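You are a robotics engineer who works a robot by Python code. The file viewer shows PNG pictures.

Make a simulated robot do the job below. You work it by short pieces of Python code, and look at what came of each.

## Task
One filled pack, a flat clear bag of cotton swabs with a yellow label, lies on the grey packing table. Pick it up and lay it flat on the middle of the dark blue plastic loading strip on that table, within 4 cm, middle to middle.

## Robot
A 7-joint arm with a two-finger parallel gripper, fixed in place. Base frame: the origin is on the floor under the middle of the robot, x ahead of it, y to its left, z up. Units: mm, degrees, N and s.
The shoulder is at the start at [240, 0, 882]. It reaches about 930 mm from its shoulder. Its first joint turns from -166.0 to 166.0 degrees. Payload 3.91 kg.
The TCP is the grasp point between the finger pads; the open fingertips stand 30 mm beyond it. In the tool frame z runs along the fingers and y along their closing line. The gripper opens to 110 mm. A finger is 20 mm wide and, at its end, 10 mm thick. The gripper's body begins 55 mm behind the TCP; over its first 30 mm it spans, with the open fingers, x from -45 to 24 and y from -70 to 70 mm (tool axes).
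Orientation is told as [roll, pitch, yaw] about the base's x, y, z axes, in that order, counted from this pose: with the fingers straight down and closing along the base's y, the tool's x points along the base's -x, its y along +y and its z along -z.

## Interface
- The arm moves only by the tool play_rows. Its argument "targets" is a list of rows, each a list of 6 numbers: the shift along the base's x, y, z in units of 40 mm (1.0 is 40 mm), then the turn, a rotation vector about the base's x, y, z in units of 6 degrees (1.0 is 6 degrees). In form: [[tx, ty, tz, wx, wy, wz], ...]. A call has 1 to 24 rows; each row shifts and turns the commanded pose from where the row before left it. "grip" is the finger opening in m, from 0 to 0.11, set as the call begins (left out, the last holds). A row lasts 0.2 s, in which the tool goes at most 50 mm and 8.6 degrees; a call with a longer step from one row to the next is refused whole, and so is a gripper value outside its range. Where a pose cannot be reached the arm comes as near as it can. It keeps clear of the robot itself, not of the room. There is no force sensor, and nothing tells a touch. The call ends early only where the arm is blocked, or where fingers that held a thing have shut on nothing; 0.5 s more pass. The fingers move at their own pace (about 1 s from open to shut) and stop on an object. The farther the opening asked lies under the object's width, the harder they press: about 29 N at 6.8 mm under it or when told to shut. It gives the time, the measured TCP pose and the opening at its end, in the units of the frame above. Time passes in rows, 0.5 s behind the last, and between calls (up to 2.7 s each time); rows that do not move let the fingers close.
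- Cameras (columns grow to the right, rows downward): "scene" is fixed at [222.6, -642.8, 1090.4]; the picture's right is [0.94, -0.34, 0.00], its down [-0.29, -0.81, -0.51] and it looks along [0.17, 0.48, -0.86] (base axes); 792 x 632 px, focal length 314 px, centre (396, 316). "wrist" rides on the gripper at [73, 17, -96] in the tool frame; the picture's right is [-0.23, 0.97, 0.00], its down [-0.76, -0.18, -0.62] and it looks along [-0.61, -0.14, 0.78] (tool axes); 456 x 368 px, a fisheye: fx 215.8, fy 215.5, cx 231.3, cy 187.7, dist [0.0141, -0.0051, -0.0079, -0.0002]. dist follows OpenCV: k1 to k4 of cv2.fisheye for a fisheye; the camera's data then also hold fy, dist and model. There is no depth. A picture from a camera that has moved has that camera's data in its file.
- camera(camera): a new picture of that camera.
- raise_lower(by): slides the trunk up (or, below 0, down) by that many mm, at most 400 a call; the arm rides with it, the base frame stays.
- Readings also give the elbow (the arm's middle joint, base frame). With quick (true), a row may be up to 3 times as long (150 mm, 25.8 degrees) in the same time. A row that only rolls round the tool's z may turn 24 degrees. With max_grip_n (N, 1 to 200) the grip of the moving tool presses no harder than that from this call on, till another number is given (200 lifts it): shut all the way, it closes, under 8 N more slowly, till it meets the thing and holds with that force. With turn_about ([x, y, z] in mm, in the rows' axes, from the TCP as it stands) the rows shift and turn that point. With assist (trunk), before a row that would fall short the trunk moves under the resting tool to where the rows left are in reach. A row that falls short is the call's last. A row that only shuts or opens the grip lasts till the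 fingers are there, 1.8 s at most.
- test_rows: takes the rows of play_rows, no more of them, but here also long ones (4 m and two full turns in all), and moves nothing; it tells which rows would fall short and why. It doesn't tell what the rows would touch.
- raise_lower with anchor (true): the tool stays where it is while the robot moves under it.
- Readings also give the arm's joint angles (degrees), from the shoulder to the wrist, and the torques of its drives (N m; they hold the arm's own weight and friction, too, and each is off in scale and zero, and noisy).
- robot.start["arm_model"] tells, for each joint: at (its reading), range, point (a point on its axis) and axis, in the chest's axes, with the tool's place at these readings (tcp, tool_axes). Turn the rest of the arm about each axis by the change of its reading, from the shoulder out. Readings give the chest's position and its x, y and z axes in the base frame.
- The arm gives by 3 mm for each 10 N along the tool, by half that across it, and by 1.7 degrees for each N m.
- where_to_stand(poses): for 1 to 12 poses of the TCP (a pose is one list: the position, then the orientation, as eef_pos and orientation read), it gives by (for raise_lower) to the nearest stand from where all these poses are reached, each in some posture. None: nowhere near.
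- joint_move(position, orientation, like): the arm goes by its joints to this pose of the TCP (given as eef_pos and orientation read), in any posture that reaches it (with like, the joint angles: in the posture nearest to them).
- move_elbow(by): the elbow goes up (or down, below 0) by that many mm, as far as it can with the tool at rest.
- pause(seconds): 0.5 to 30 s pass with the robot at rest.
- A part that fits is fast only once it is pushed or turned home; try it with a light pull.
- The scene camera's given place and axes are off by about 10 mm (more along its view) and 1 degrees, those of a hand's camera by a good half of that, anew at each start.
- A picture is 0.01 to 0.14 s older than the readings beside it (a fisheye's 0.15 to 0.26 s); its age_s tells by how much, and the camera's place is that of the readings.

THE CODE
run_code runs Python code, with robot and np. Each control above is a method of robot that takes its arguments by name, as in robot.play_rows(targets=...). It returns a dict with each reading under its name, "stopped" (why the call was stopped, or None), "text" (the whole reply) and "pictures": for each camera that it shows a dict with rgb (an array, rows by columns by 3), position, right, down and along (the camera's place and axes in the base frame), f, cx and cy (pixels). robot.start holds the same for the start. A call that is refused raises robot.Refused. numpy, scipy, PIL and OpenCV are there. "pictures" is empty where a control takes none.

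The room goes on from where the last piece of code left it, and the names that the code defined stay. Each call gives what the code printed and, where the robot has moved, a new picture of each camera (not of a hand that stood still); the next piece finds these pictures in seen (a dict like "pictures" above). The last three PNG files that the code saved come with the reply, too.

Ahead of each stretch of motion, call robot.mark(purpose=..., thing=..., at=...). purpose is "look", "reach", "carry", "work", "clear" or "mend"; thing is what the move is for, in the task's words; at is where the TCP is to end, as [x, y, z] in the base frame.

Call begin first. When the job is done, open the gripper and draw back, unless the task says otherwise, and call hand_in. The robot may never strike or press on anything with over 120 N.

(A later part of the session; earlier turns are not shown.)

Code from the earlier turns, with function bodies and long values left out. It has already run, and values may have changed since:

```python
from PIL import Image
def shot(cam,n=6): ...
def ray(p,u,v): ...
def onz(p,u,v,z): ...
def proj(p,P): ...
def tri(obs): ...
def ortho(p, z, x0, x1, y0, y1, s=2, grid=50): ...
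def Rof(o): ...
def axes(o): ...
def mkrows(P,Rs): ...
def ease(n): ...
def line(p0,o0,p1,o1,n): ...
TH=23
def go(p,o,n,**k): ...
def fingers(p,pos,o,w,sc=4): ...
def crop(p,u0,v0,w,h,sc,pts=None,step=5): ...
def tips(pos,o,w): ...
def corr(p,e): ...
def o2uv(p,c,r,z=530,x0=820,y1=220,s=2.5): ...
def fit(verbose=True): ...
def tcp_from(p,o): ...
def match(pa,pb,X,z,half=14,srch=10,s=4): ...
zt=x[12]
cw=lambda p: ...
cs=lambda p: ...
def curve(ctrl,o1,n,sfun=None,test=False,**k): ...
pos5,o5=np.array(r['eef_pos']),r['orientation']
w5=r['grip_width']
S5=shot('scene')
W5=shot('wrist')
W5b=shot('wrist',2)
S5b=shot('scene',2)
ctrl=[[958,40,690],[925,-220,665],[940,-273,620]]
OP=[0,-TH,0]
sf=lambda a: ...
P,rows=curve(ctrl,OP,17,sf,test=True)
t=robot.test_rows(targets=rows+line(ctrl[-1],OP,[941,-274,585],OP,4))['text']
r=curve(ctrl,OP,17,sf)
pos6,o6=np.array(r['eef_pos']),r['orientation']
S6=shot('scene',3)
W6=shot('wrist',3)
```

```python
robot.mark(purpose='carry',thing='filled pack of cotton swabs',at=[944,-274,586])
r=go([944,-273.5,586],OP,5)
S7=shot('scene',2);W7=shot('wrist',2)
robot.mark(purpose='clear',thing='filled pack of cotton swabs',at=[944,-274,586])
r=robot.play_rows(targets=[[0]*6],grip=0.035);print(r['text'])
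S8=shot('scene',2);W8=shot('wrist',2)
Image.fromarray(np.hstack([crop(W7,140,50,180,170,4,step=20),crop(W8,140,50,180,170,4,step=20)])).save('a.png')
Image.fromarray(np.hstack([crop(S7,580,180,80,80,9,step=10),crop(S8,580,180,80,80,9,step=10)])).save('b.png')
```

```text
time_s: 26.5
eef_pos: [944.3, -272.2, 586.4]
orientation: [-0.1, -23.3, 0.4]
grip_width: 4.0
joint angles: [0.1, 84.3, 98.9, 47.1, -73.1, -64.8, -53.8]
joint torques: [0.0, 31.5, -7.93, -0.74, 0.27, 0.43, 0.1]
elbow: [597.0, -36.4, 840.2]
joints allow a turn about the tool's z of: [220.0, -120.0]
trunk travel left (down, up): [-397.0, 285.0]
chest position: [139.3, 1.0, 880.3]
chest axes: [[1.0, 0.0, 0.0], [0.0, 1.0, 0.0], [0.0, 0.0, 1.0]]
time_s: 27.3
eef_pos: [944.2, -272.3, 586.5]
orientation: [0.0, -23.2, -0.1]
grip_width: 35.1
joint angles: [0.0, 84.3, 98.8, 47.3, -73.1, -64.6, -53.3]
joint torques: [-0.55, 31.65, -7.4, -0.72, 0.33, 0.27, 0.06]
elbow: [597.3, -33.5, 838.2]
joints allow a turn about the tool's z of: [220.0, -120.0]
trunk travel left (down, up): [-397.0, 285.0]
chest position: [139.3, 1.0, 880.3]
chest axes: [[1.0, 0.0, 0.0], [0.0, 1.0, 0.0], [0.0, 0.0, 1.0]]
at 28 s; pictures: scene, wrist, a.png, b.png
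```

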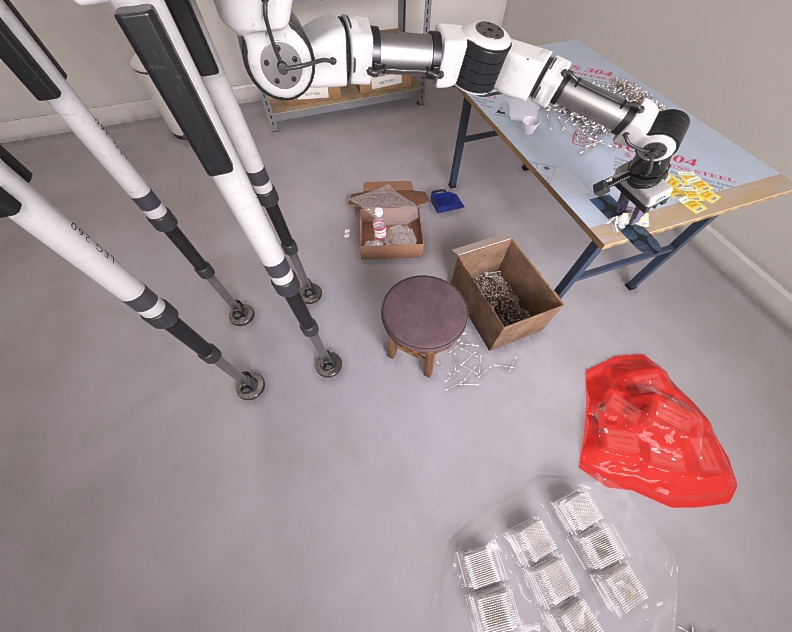

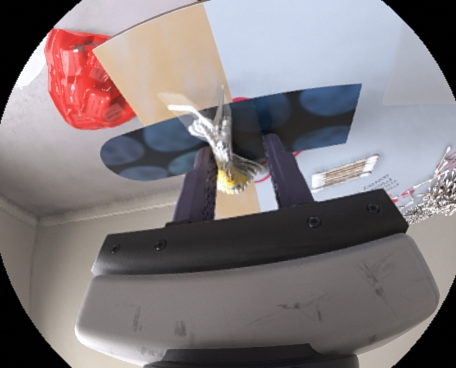

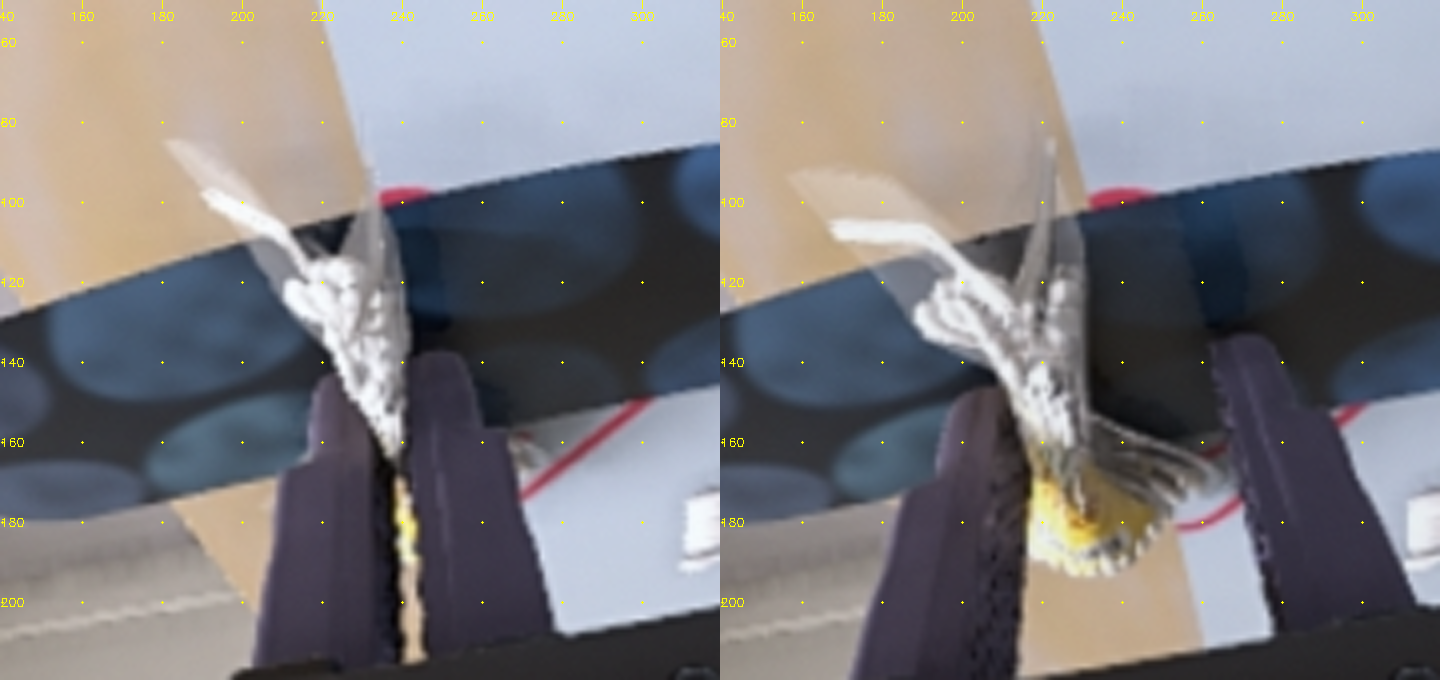

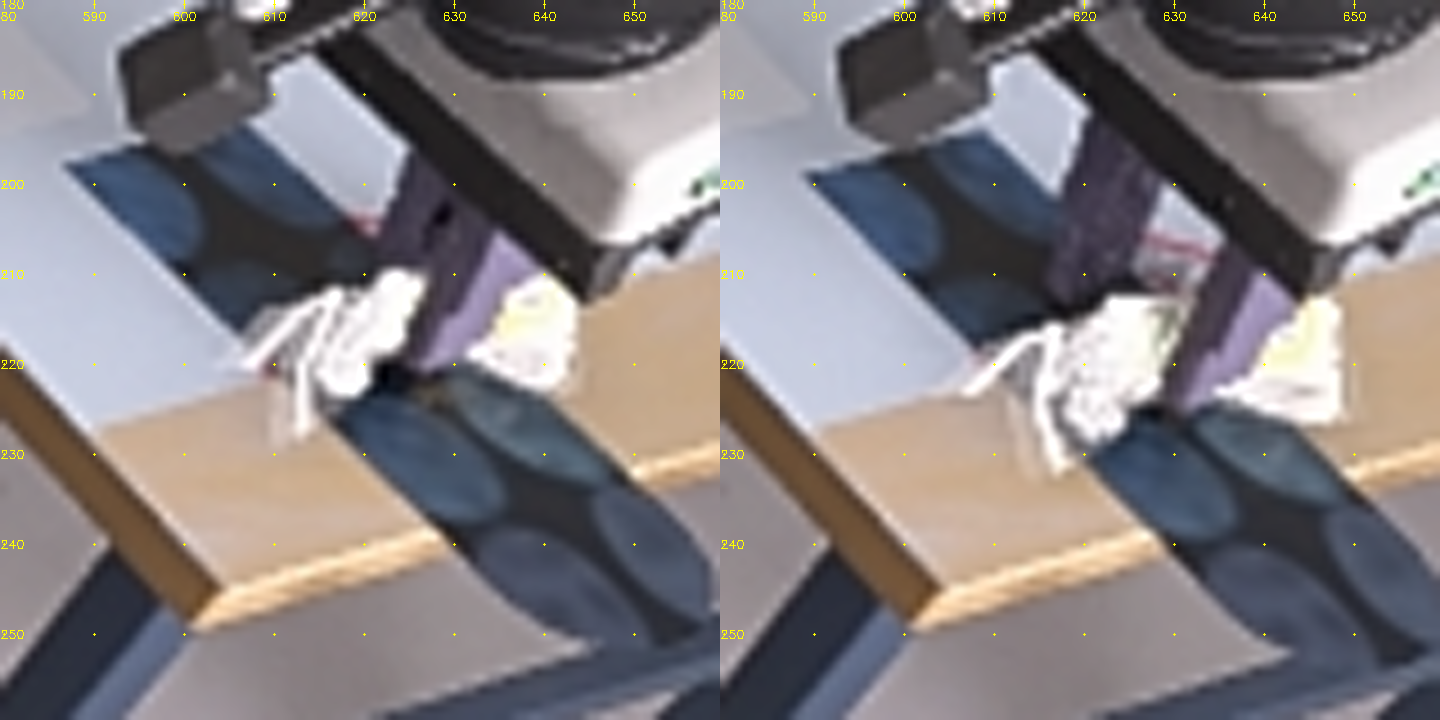

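```python
S9=shot('scene');W9=shot('wrist')
def gam(p,g=.65):
    q=dict(p);q['rgb']=(255*(p['rgb']/255.)**g).astype(np.uint8);return q
Image.fromarray(crop(gam(W9),145,70,150,135,9,step=10)).save('a.png')
Image.fromarray(np.hstack([crop(gam(S7,1.6),595,195,60,50,12,step=10),crop(gam(S9,1.6),595,195,60,50,12,step=10)])).save('b.png')
Image.fromarray(np.hstack([ortho(cw(W),zt+1,870,1040,-410,-150,3,20) for W in (W6,W7,W9)])).save('c.png')
```

```text
at 28 s; pictures: a.png, b.png, c.png
```

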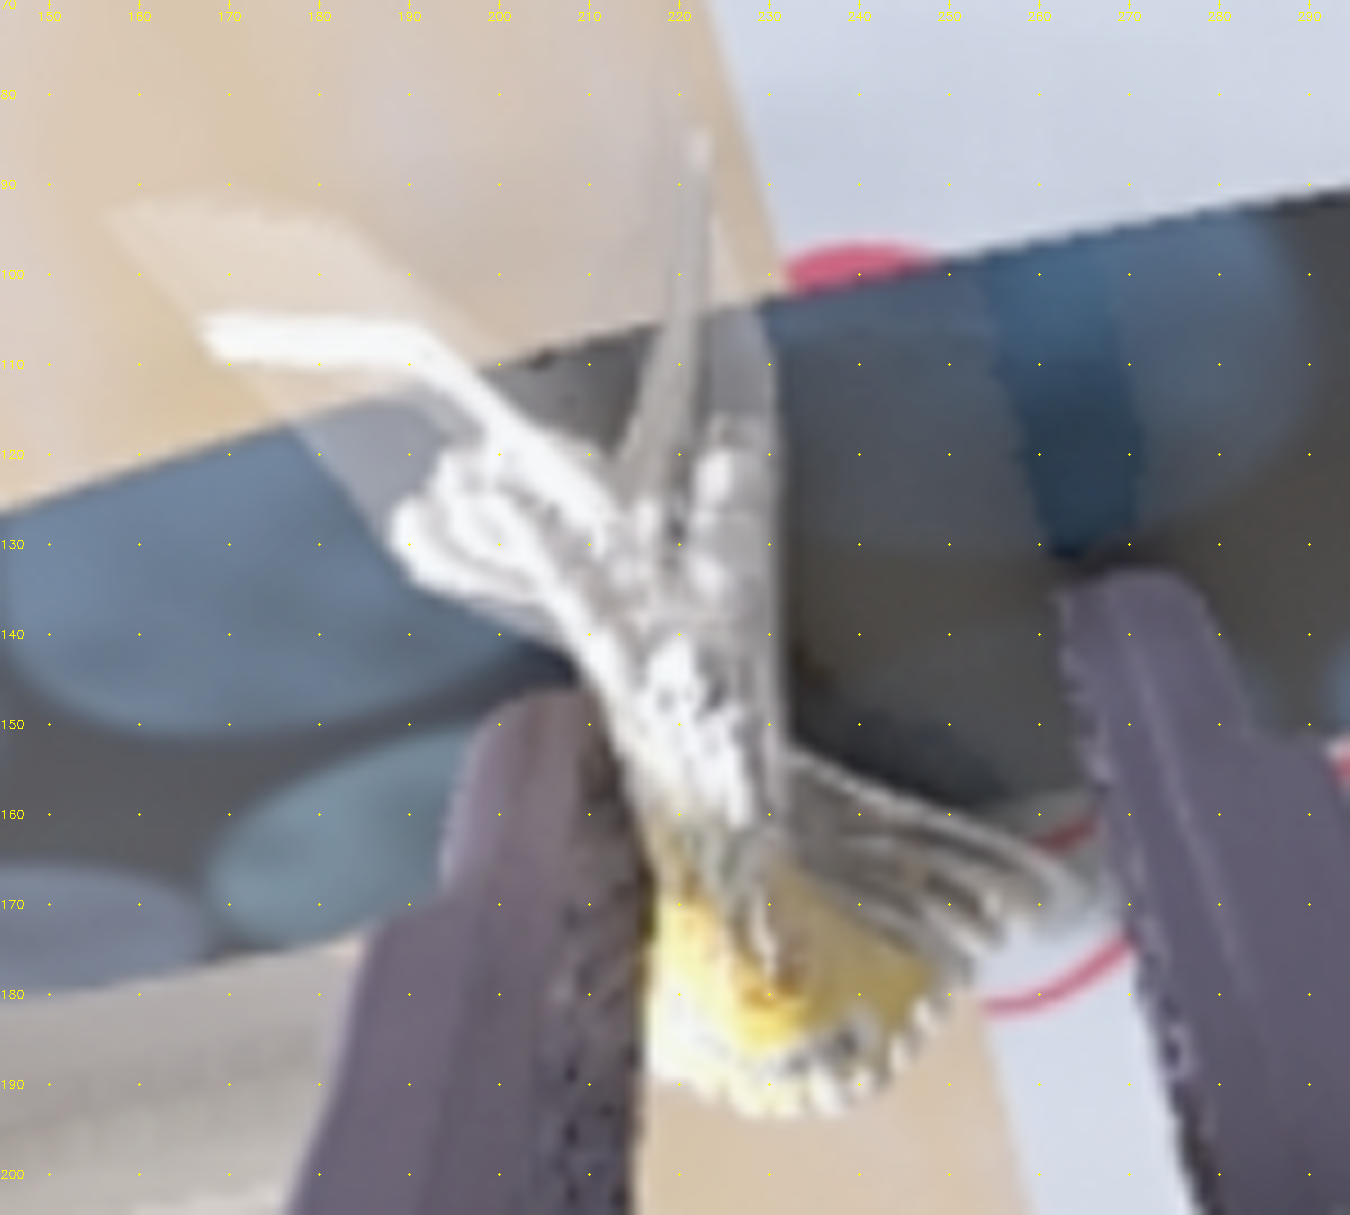

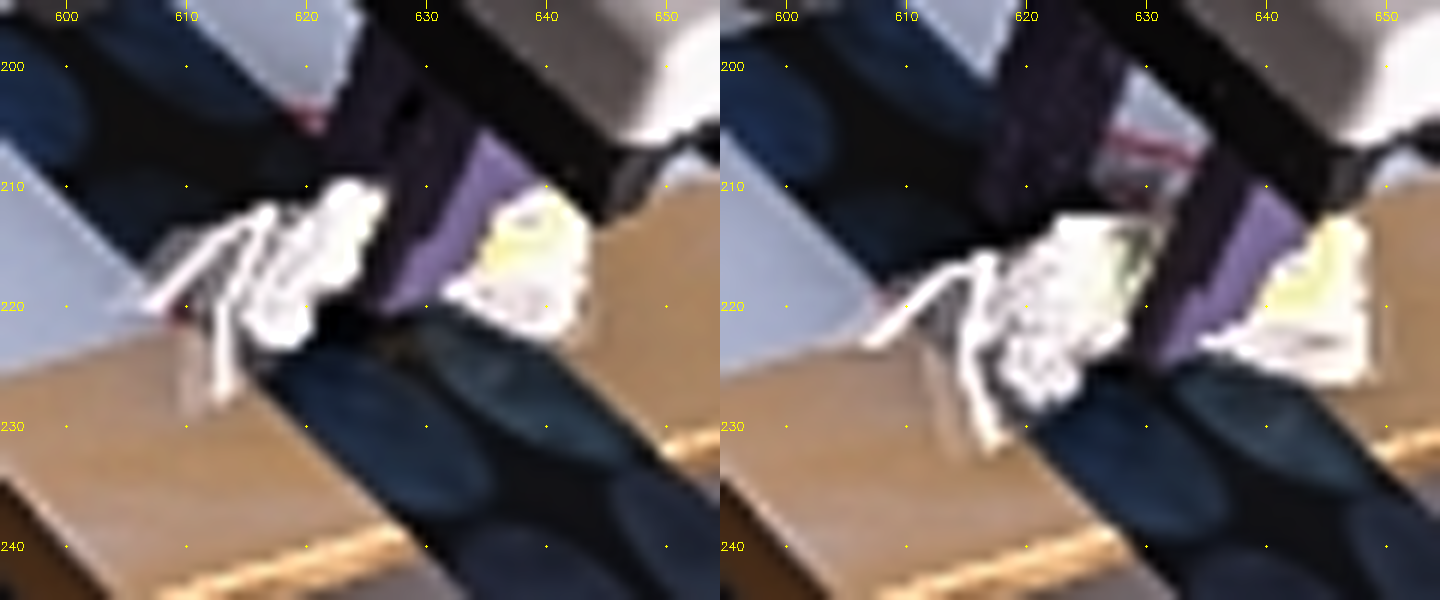

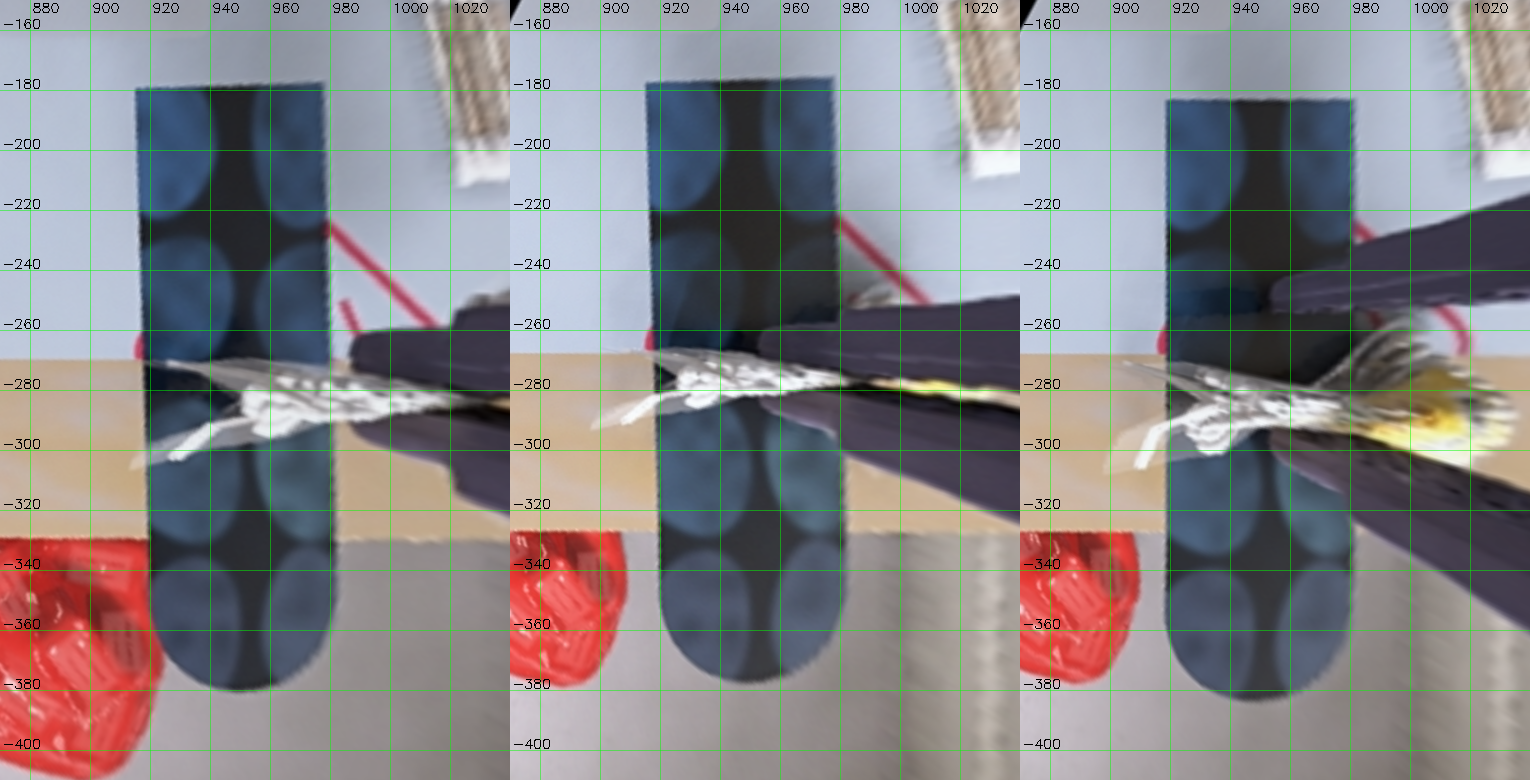

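```python
def look(prevW=None,prevS=None):
    S=shot('scene',3);W=shot('wrist',3)
    Image.fromarray(np.hstack([crop(gam(prevW),135,50,190,170,4,step=20),crop(gam(W),135,50,190,170,4,step=20)])).save('a.png')
    Image.fromarray(np.hstack([crop(prevS,580,180,80,80,9,step=10),crop(S,580,180,80,80,9,step=10)])).save('b.png')
    Image.fromarray(np.hstack([ortho(cw(gam(q)),zt+1,860,1060,-410,-150,3.5,20) for q in (prevW,W)])).save('c.png')
    return W,S
robot.mark(purpose='clear',thing='filled pack of cotton swabs',at=[943,-271,592])
r=go([943,-271,592],OP,2,grip=0.06)
W10,S10=look(W9,S9)
```

```text
time_s: 28.5
eef_pos: [942.6, -271.4, 592.1]
orientation: [0.0, -23.2, -0.1]
grip_width: 60.2
joint angles: [-0.6, 84.7, 98.5, 48.3, -73.1, -65.2, -53.5]
joint torques: [-0.82, 30.96, -7.31, -0.49, 0.52, 0.37, 0.0]
elbow: [600.2, -32.8, 842.6]
joints allow a turn about the tool's z of: [220.0, -120.0]
trunk travel left (down, up): [-397.0, 285.0]
chest position: [139.3, 1.0, 880.3]
chest axes: [[1.0, 0.0, 0.0], [0.0, 1.0, 0.0], [0.0, 0.0, 1.0]]
at 29 s; pictures: scene, wrist, a.png, b.png, c.png
```

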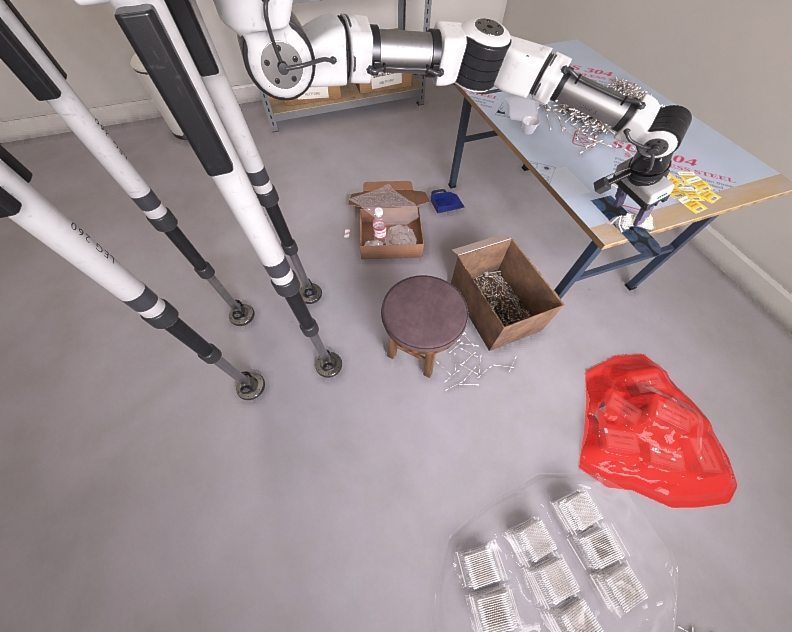

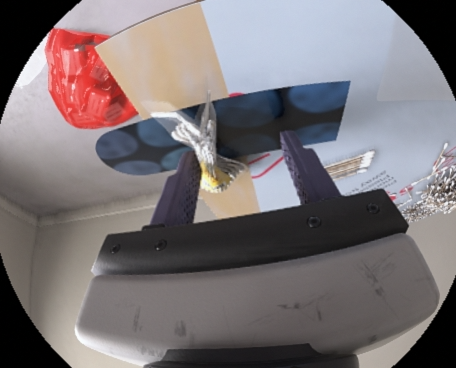

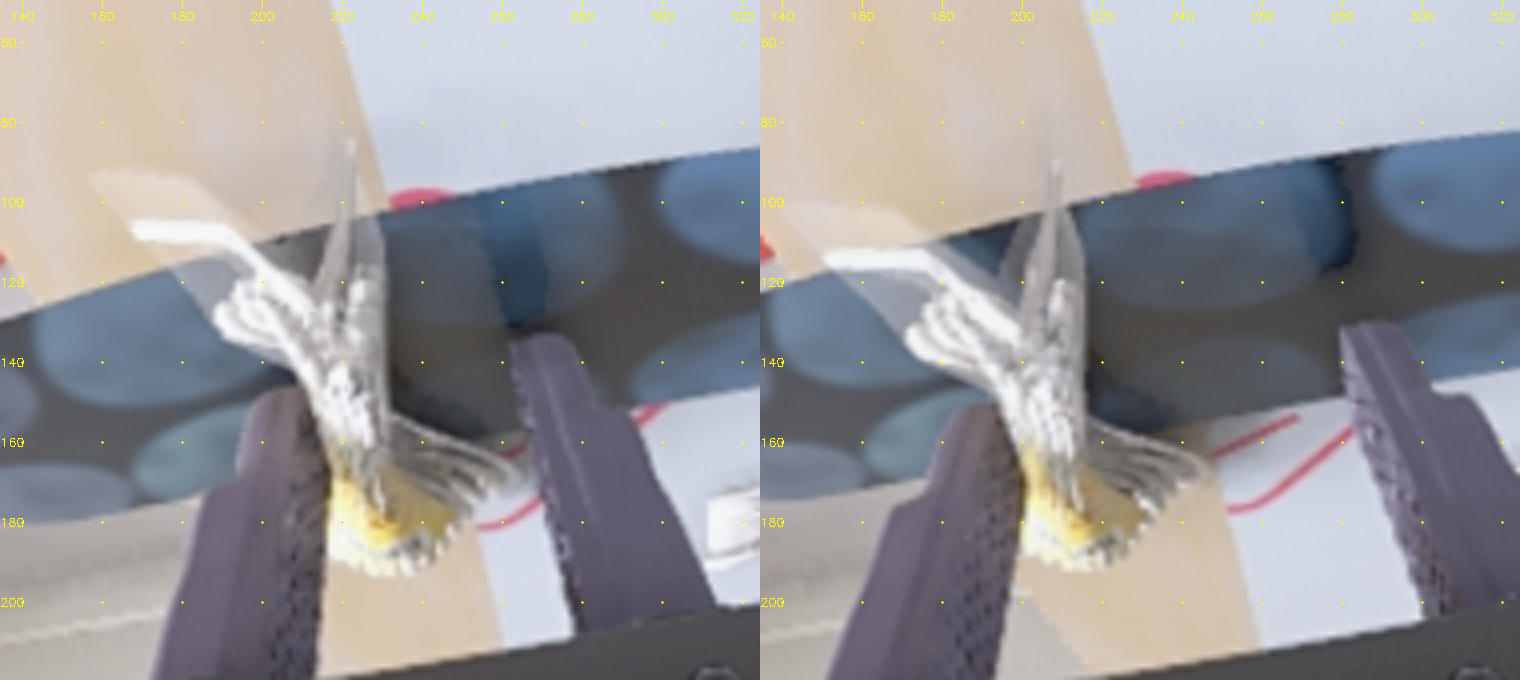

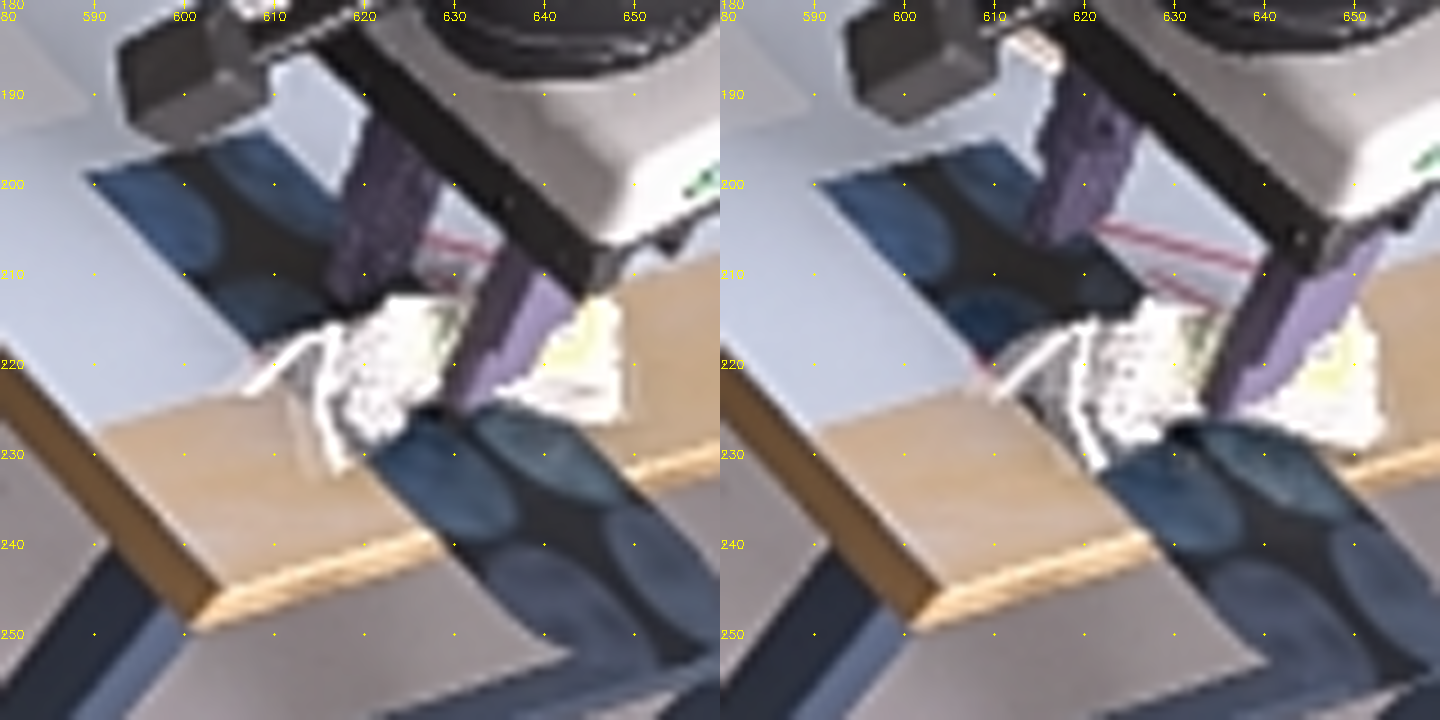

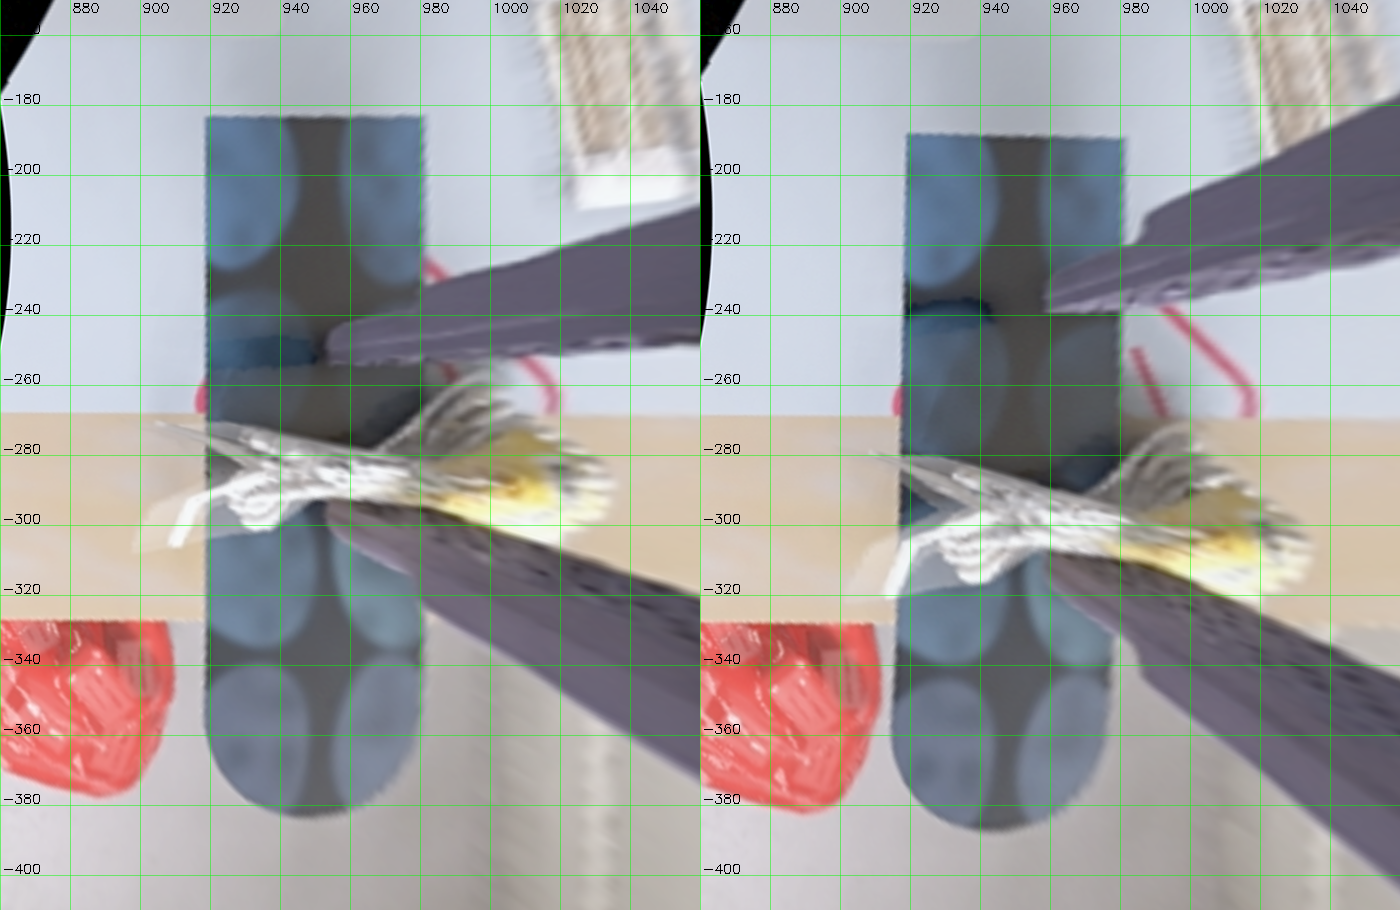

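```python
robot.mark(purpose='mend',thing='filled pack of cotton swabs',at=[943,-219,591])
r=go([943,-219,591],OP,4,grip=0.11)
W11,S11=look(W10,S10)
```

```text
time_s: 30.0
eef_pos: [943.9, -219.6, 592.5]
orientation: [0.0, -23.2, -0.1]
grip_width: 110.0
joint angles: [-8.9, 85.3, 99.8, 56.8, -72.6, -64.5, -53.9]
joint torques: [-0.39, 30.21, -8.98, -1.13, 0.31, 0.27, 0.09]
elbow: [601.1, 20.6, 846.0]
joints allow a turn about the tool's z of: [220.0, -120.0]
trunk travel left (down, up): [-397.0, 285.0]
chest position: [140.7, -1.1, 881.5]
chest axes: [[1.0, 0.0, 0.0], [0.0, 1.0, 0.0], [0.0, 0.0, 1.0]]
at 30 s; pictures: scene, wrist, a.png, b.png, c.png
```

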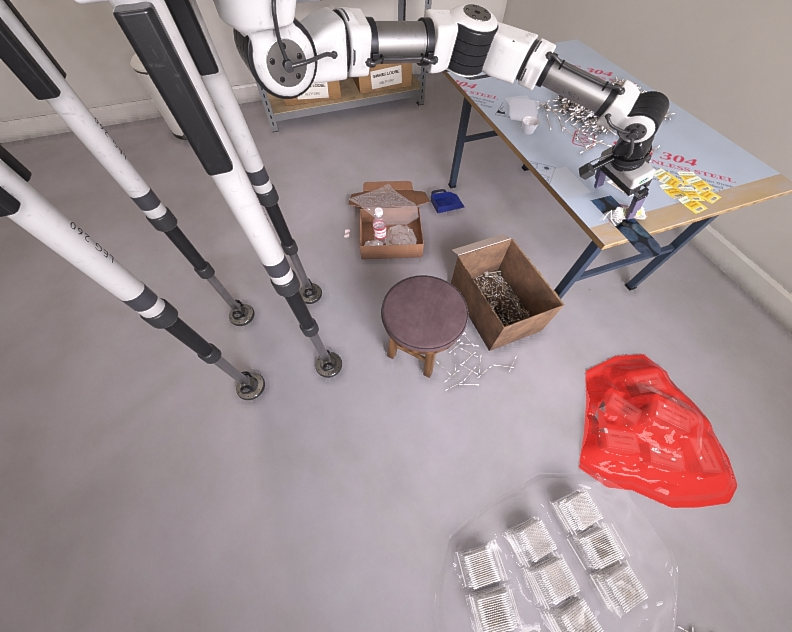

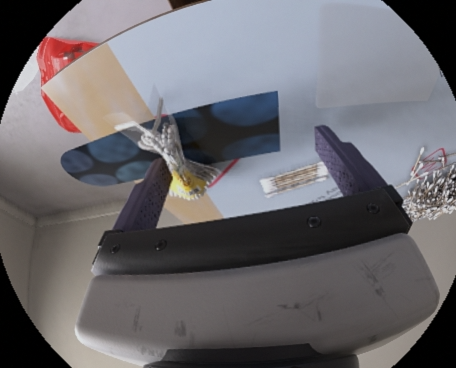

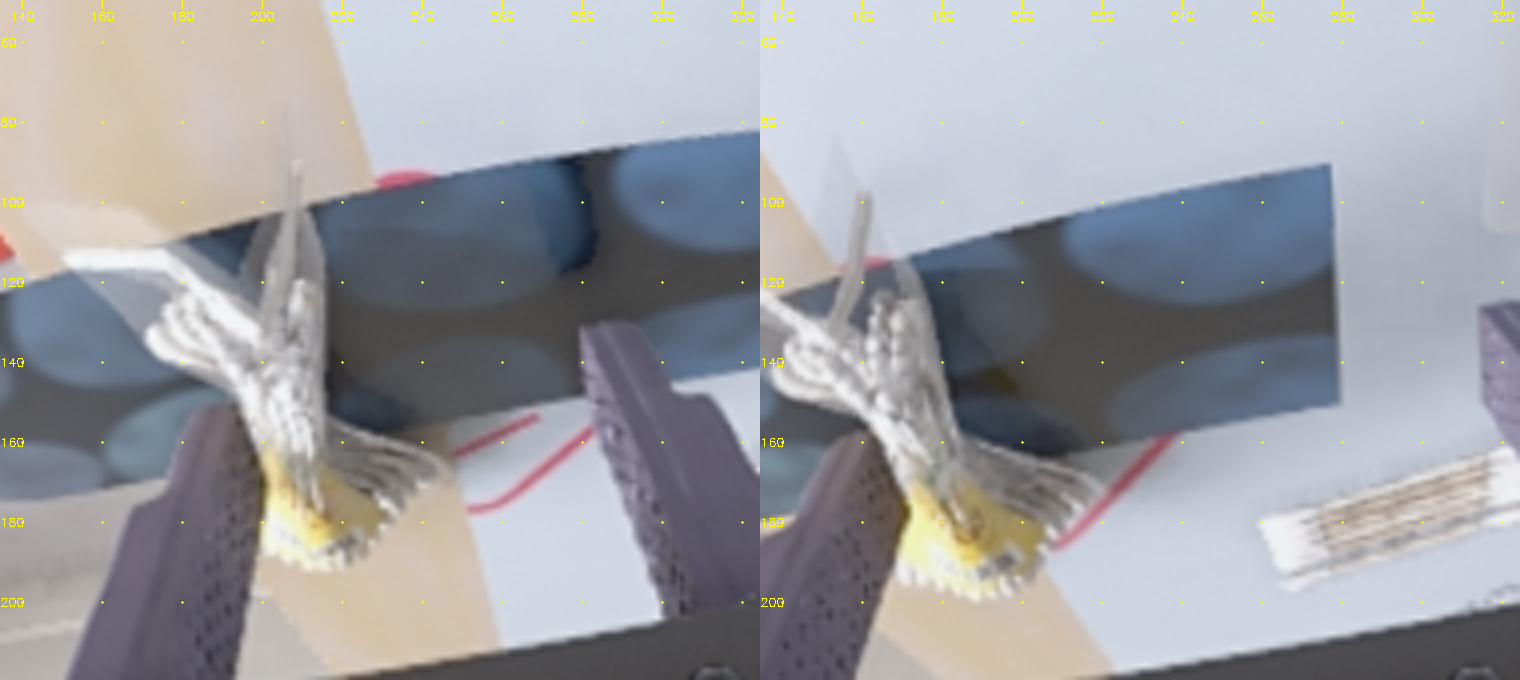

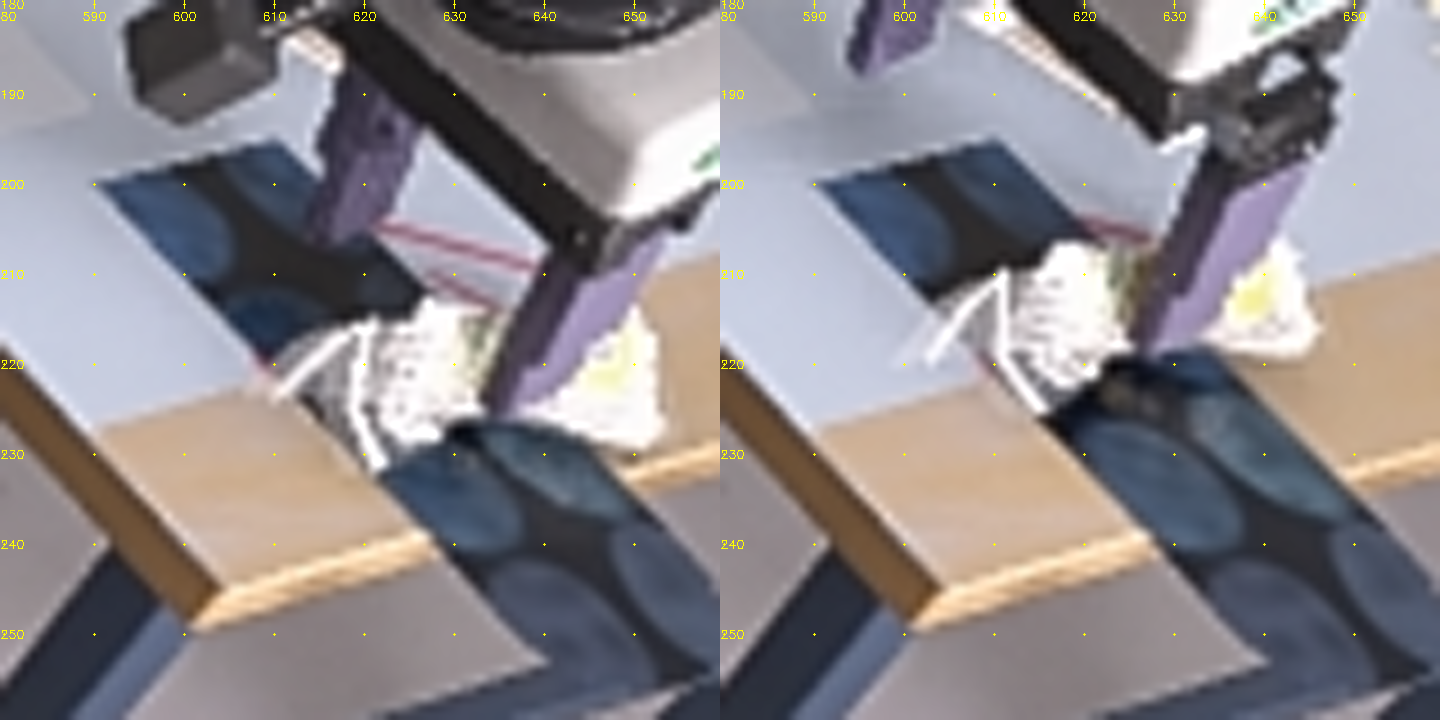

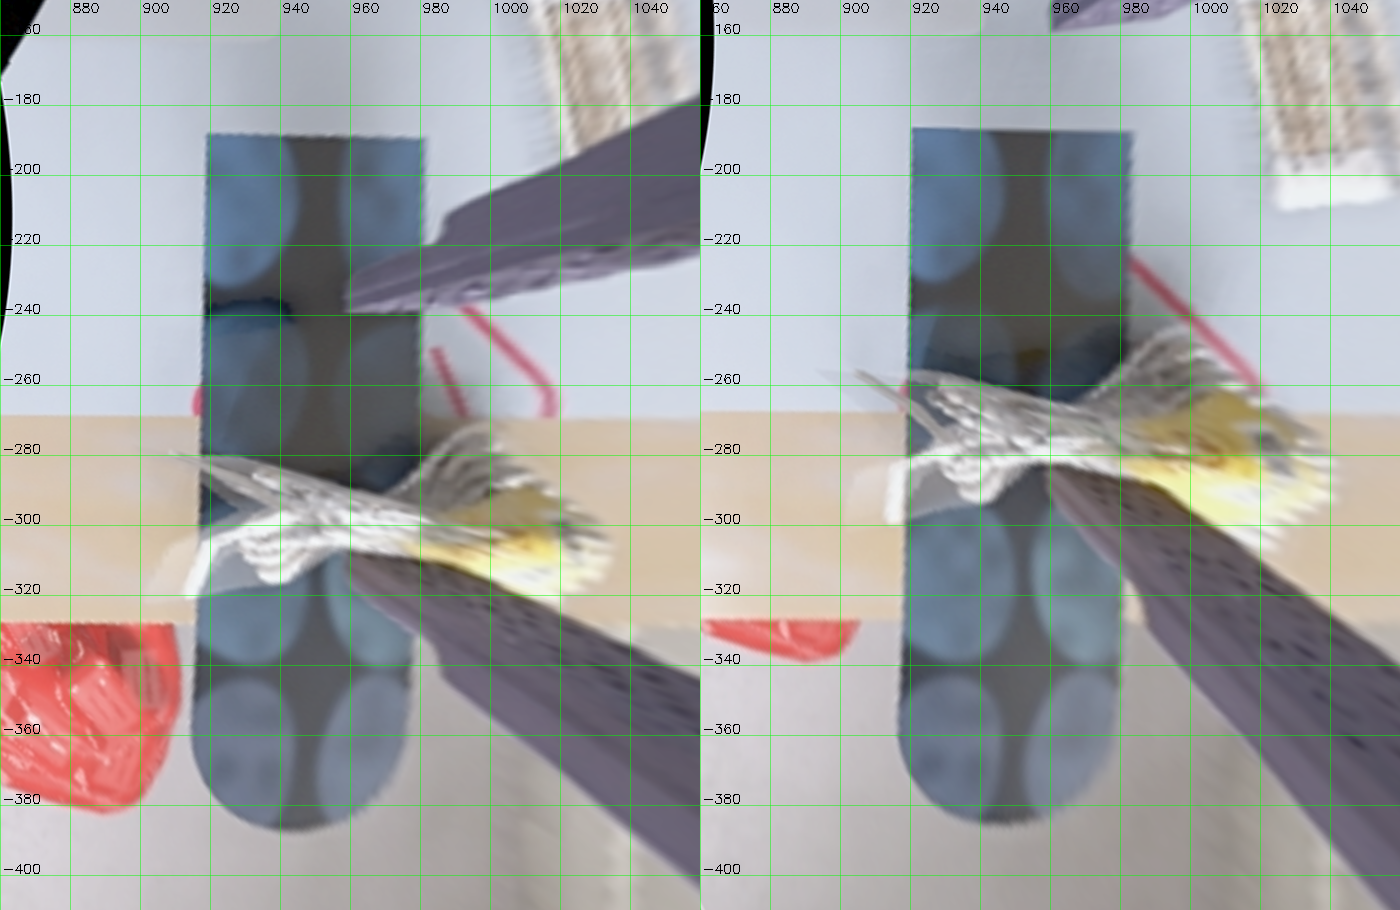

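```python
S11=shot('scene',8);W11=shot('wrist',8)
Image.fromarray(crop(gam(W11,.8),100,80,130,125,10,step=10)).save('a.png')
Image.fromarray(crop(gam(S11,1.0),595,190,62,48,20,proj(cs(S11),tips([943.5,-219.4,592],OP,110)),step=10)).save('b.png')
```

```text
at 30 s; pictures: a.png, b.png
```

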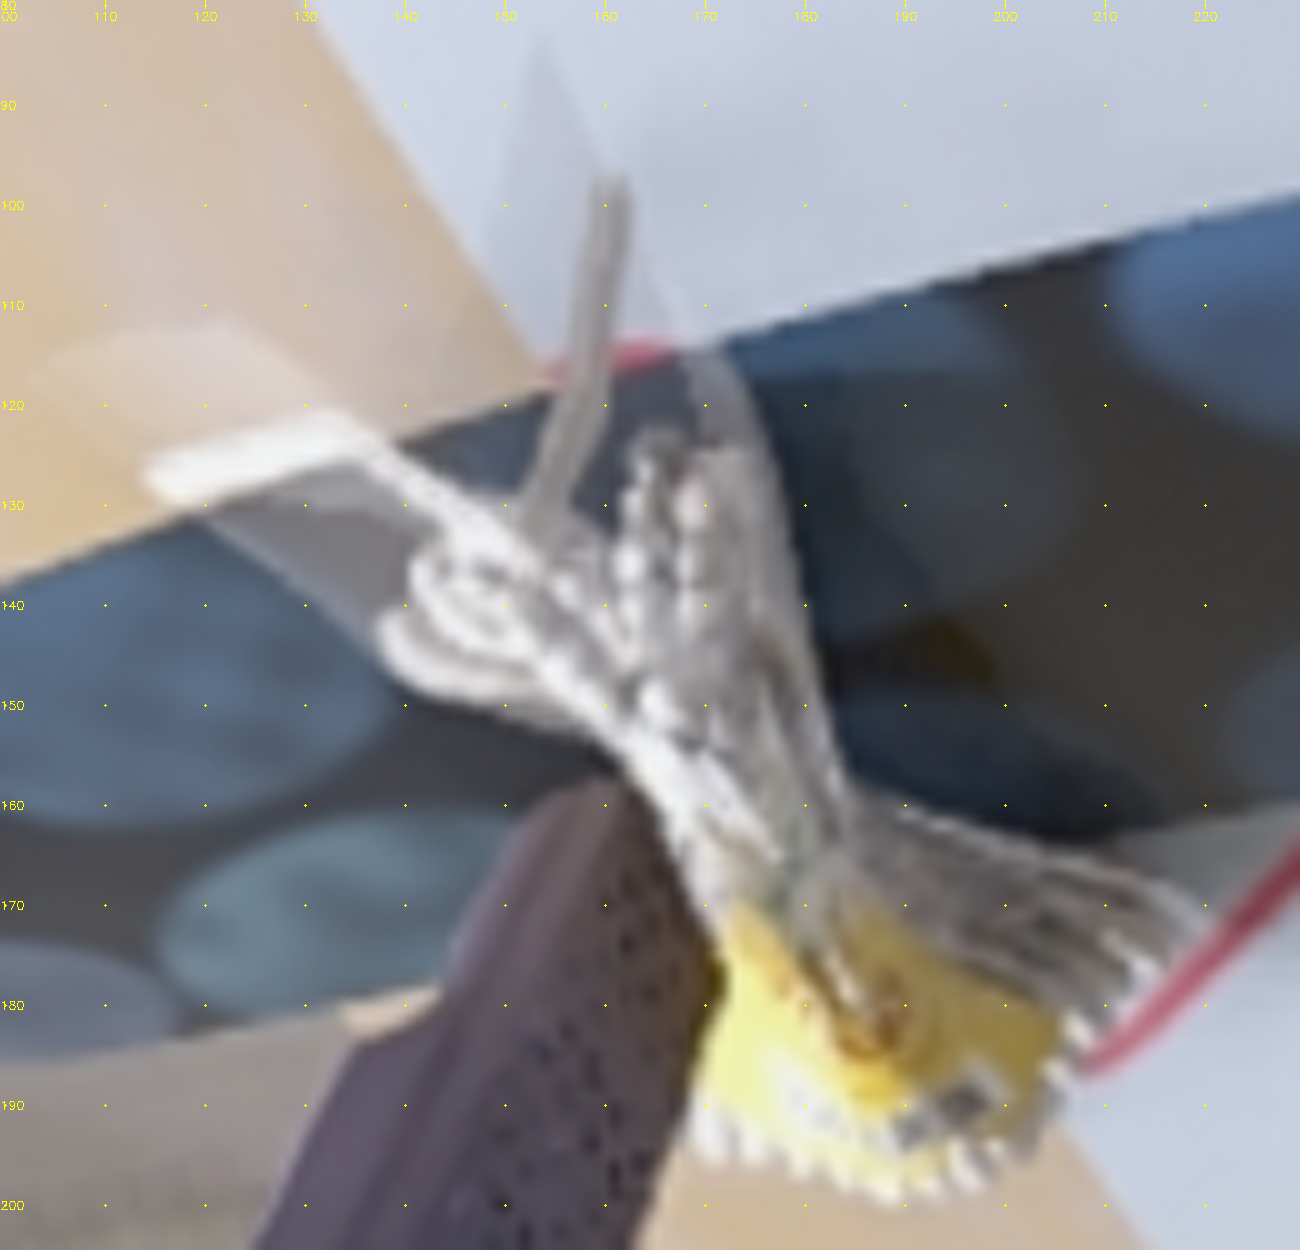

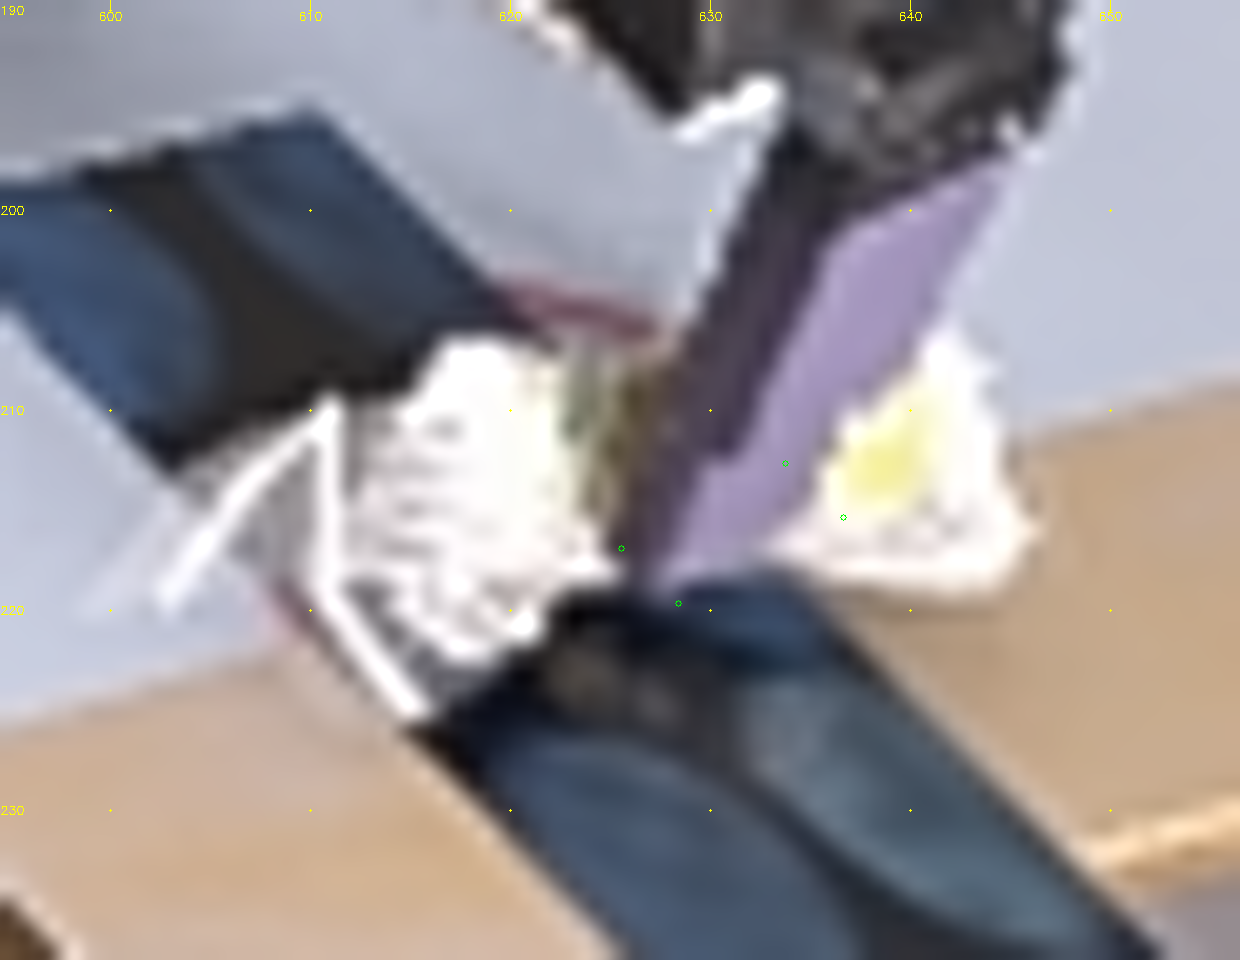

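```python
robot.mark(purpose='mend',thing='filled pack of cotton swabs',at=[939,-221,611])
r=go([939,-221,611],OP,3)
W12,S12=look(W11,S11)
Image.fromarray(crop(gam(W12,.8),100,70,130,135,9,step=10)).save('a.png')
```

```text
time_s: 31.0
eef_pos: [937.8, -221.0, 612.8]
orientation: [0.0, -23.2, -0.1]
grip_width: 110.0
joint angles: [-10.0, 86.9, 98.7, 59.4, -72.7, -66.5, -54.9]
joint torques: [-0.65, 30.36, -8.92, -0.7, 0.31, 0.25, 0.1]
elbow: [598.1, 25.5, 857.3]
joints allow a turn about the tool's z of: [220.0, -120.0]
trunk travel left (down, up): [-397.0, 285.0]
chest position: [140.7, -1.1, 881.5]
chest axes: [[1.0, 0.0, 0.0001], [0.0, 1.0, 0.0], [-0.0001, 0.0, 1.0]]
at 32 s; pictures: scene, wrist, b.png, c.png, a.png
```

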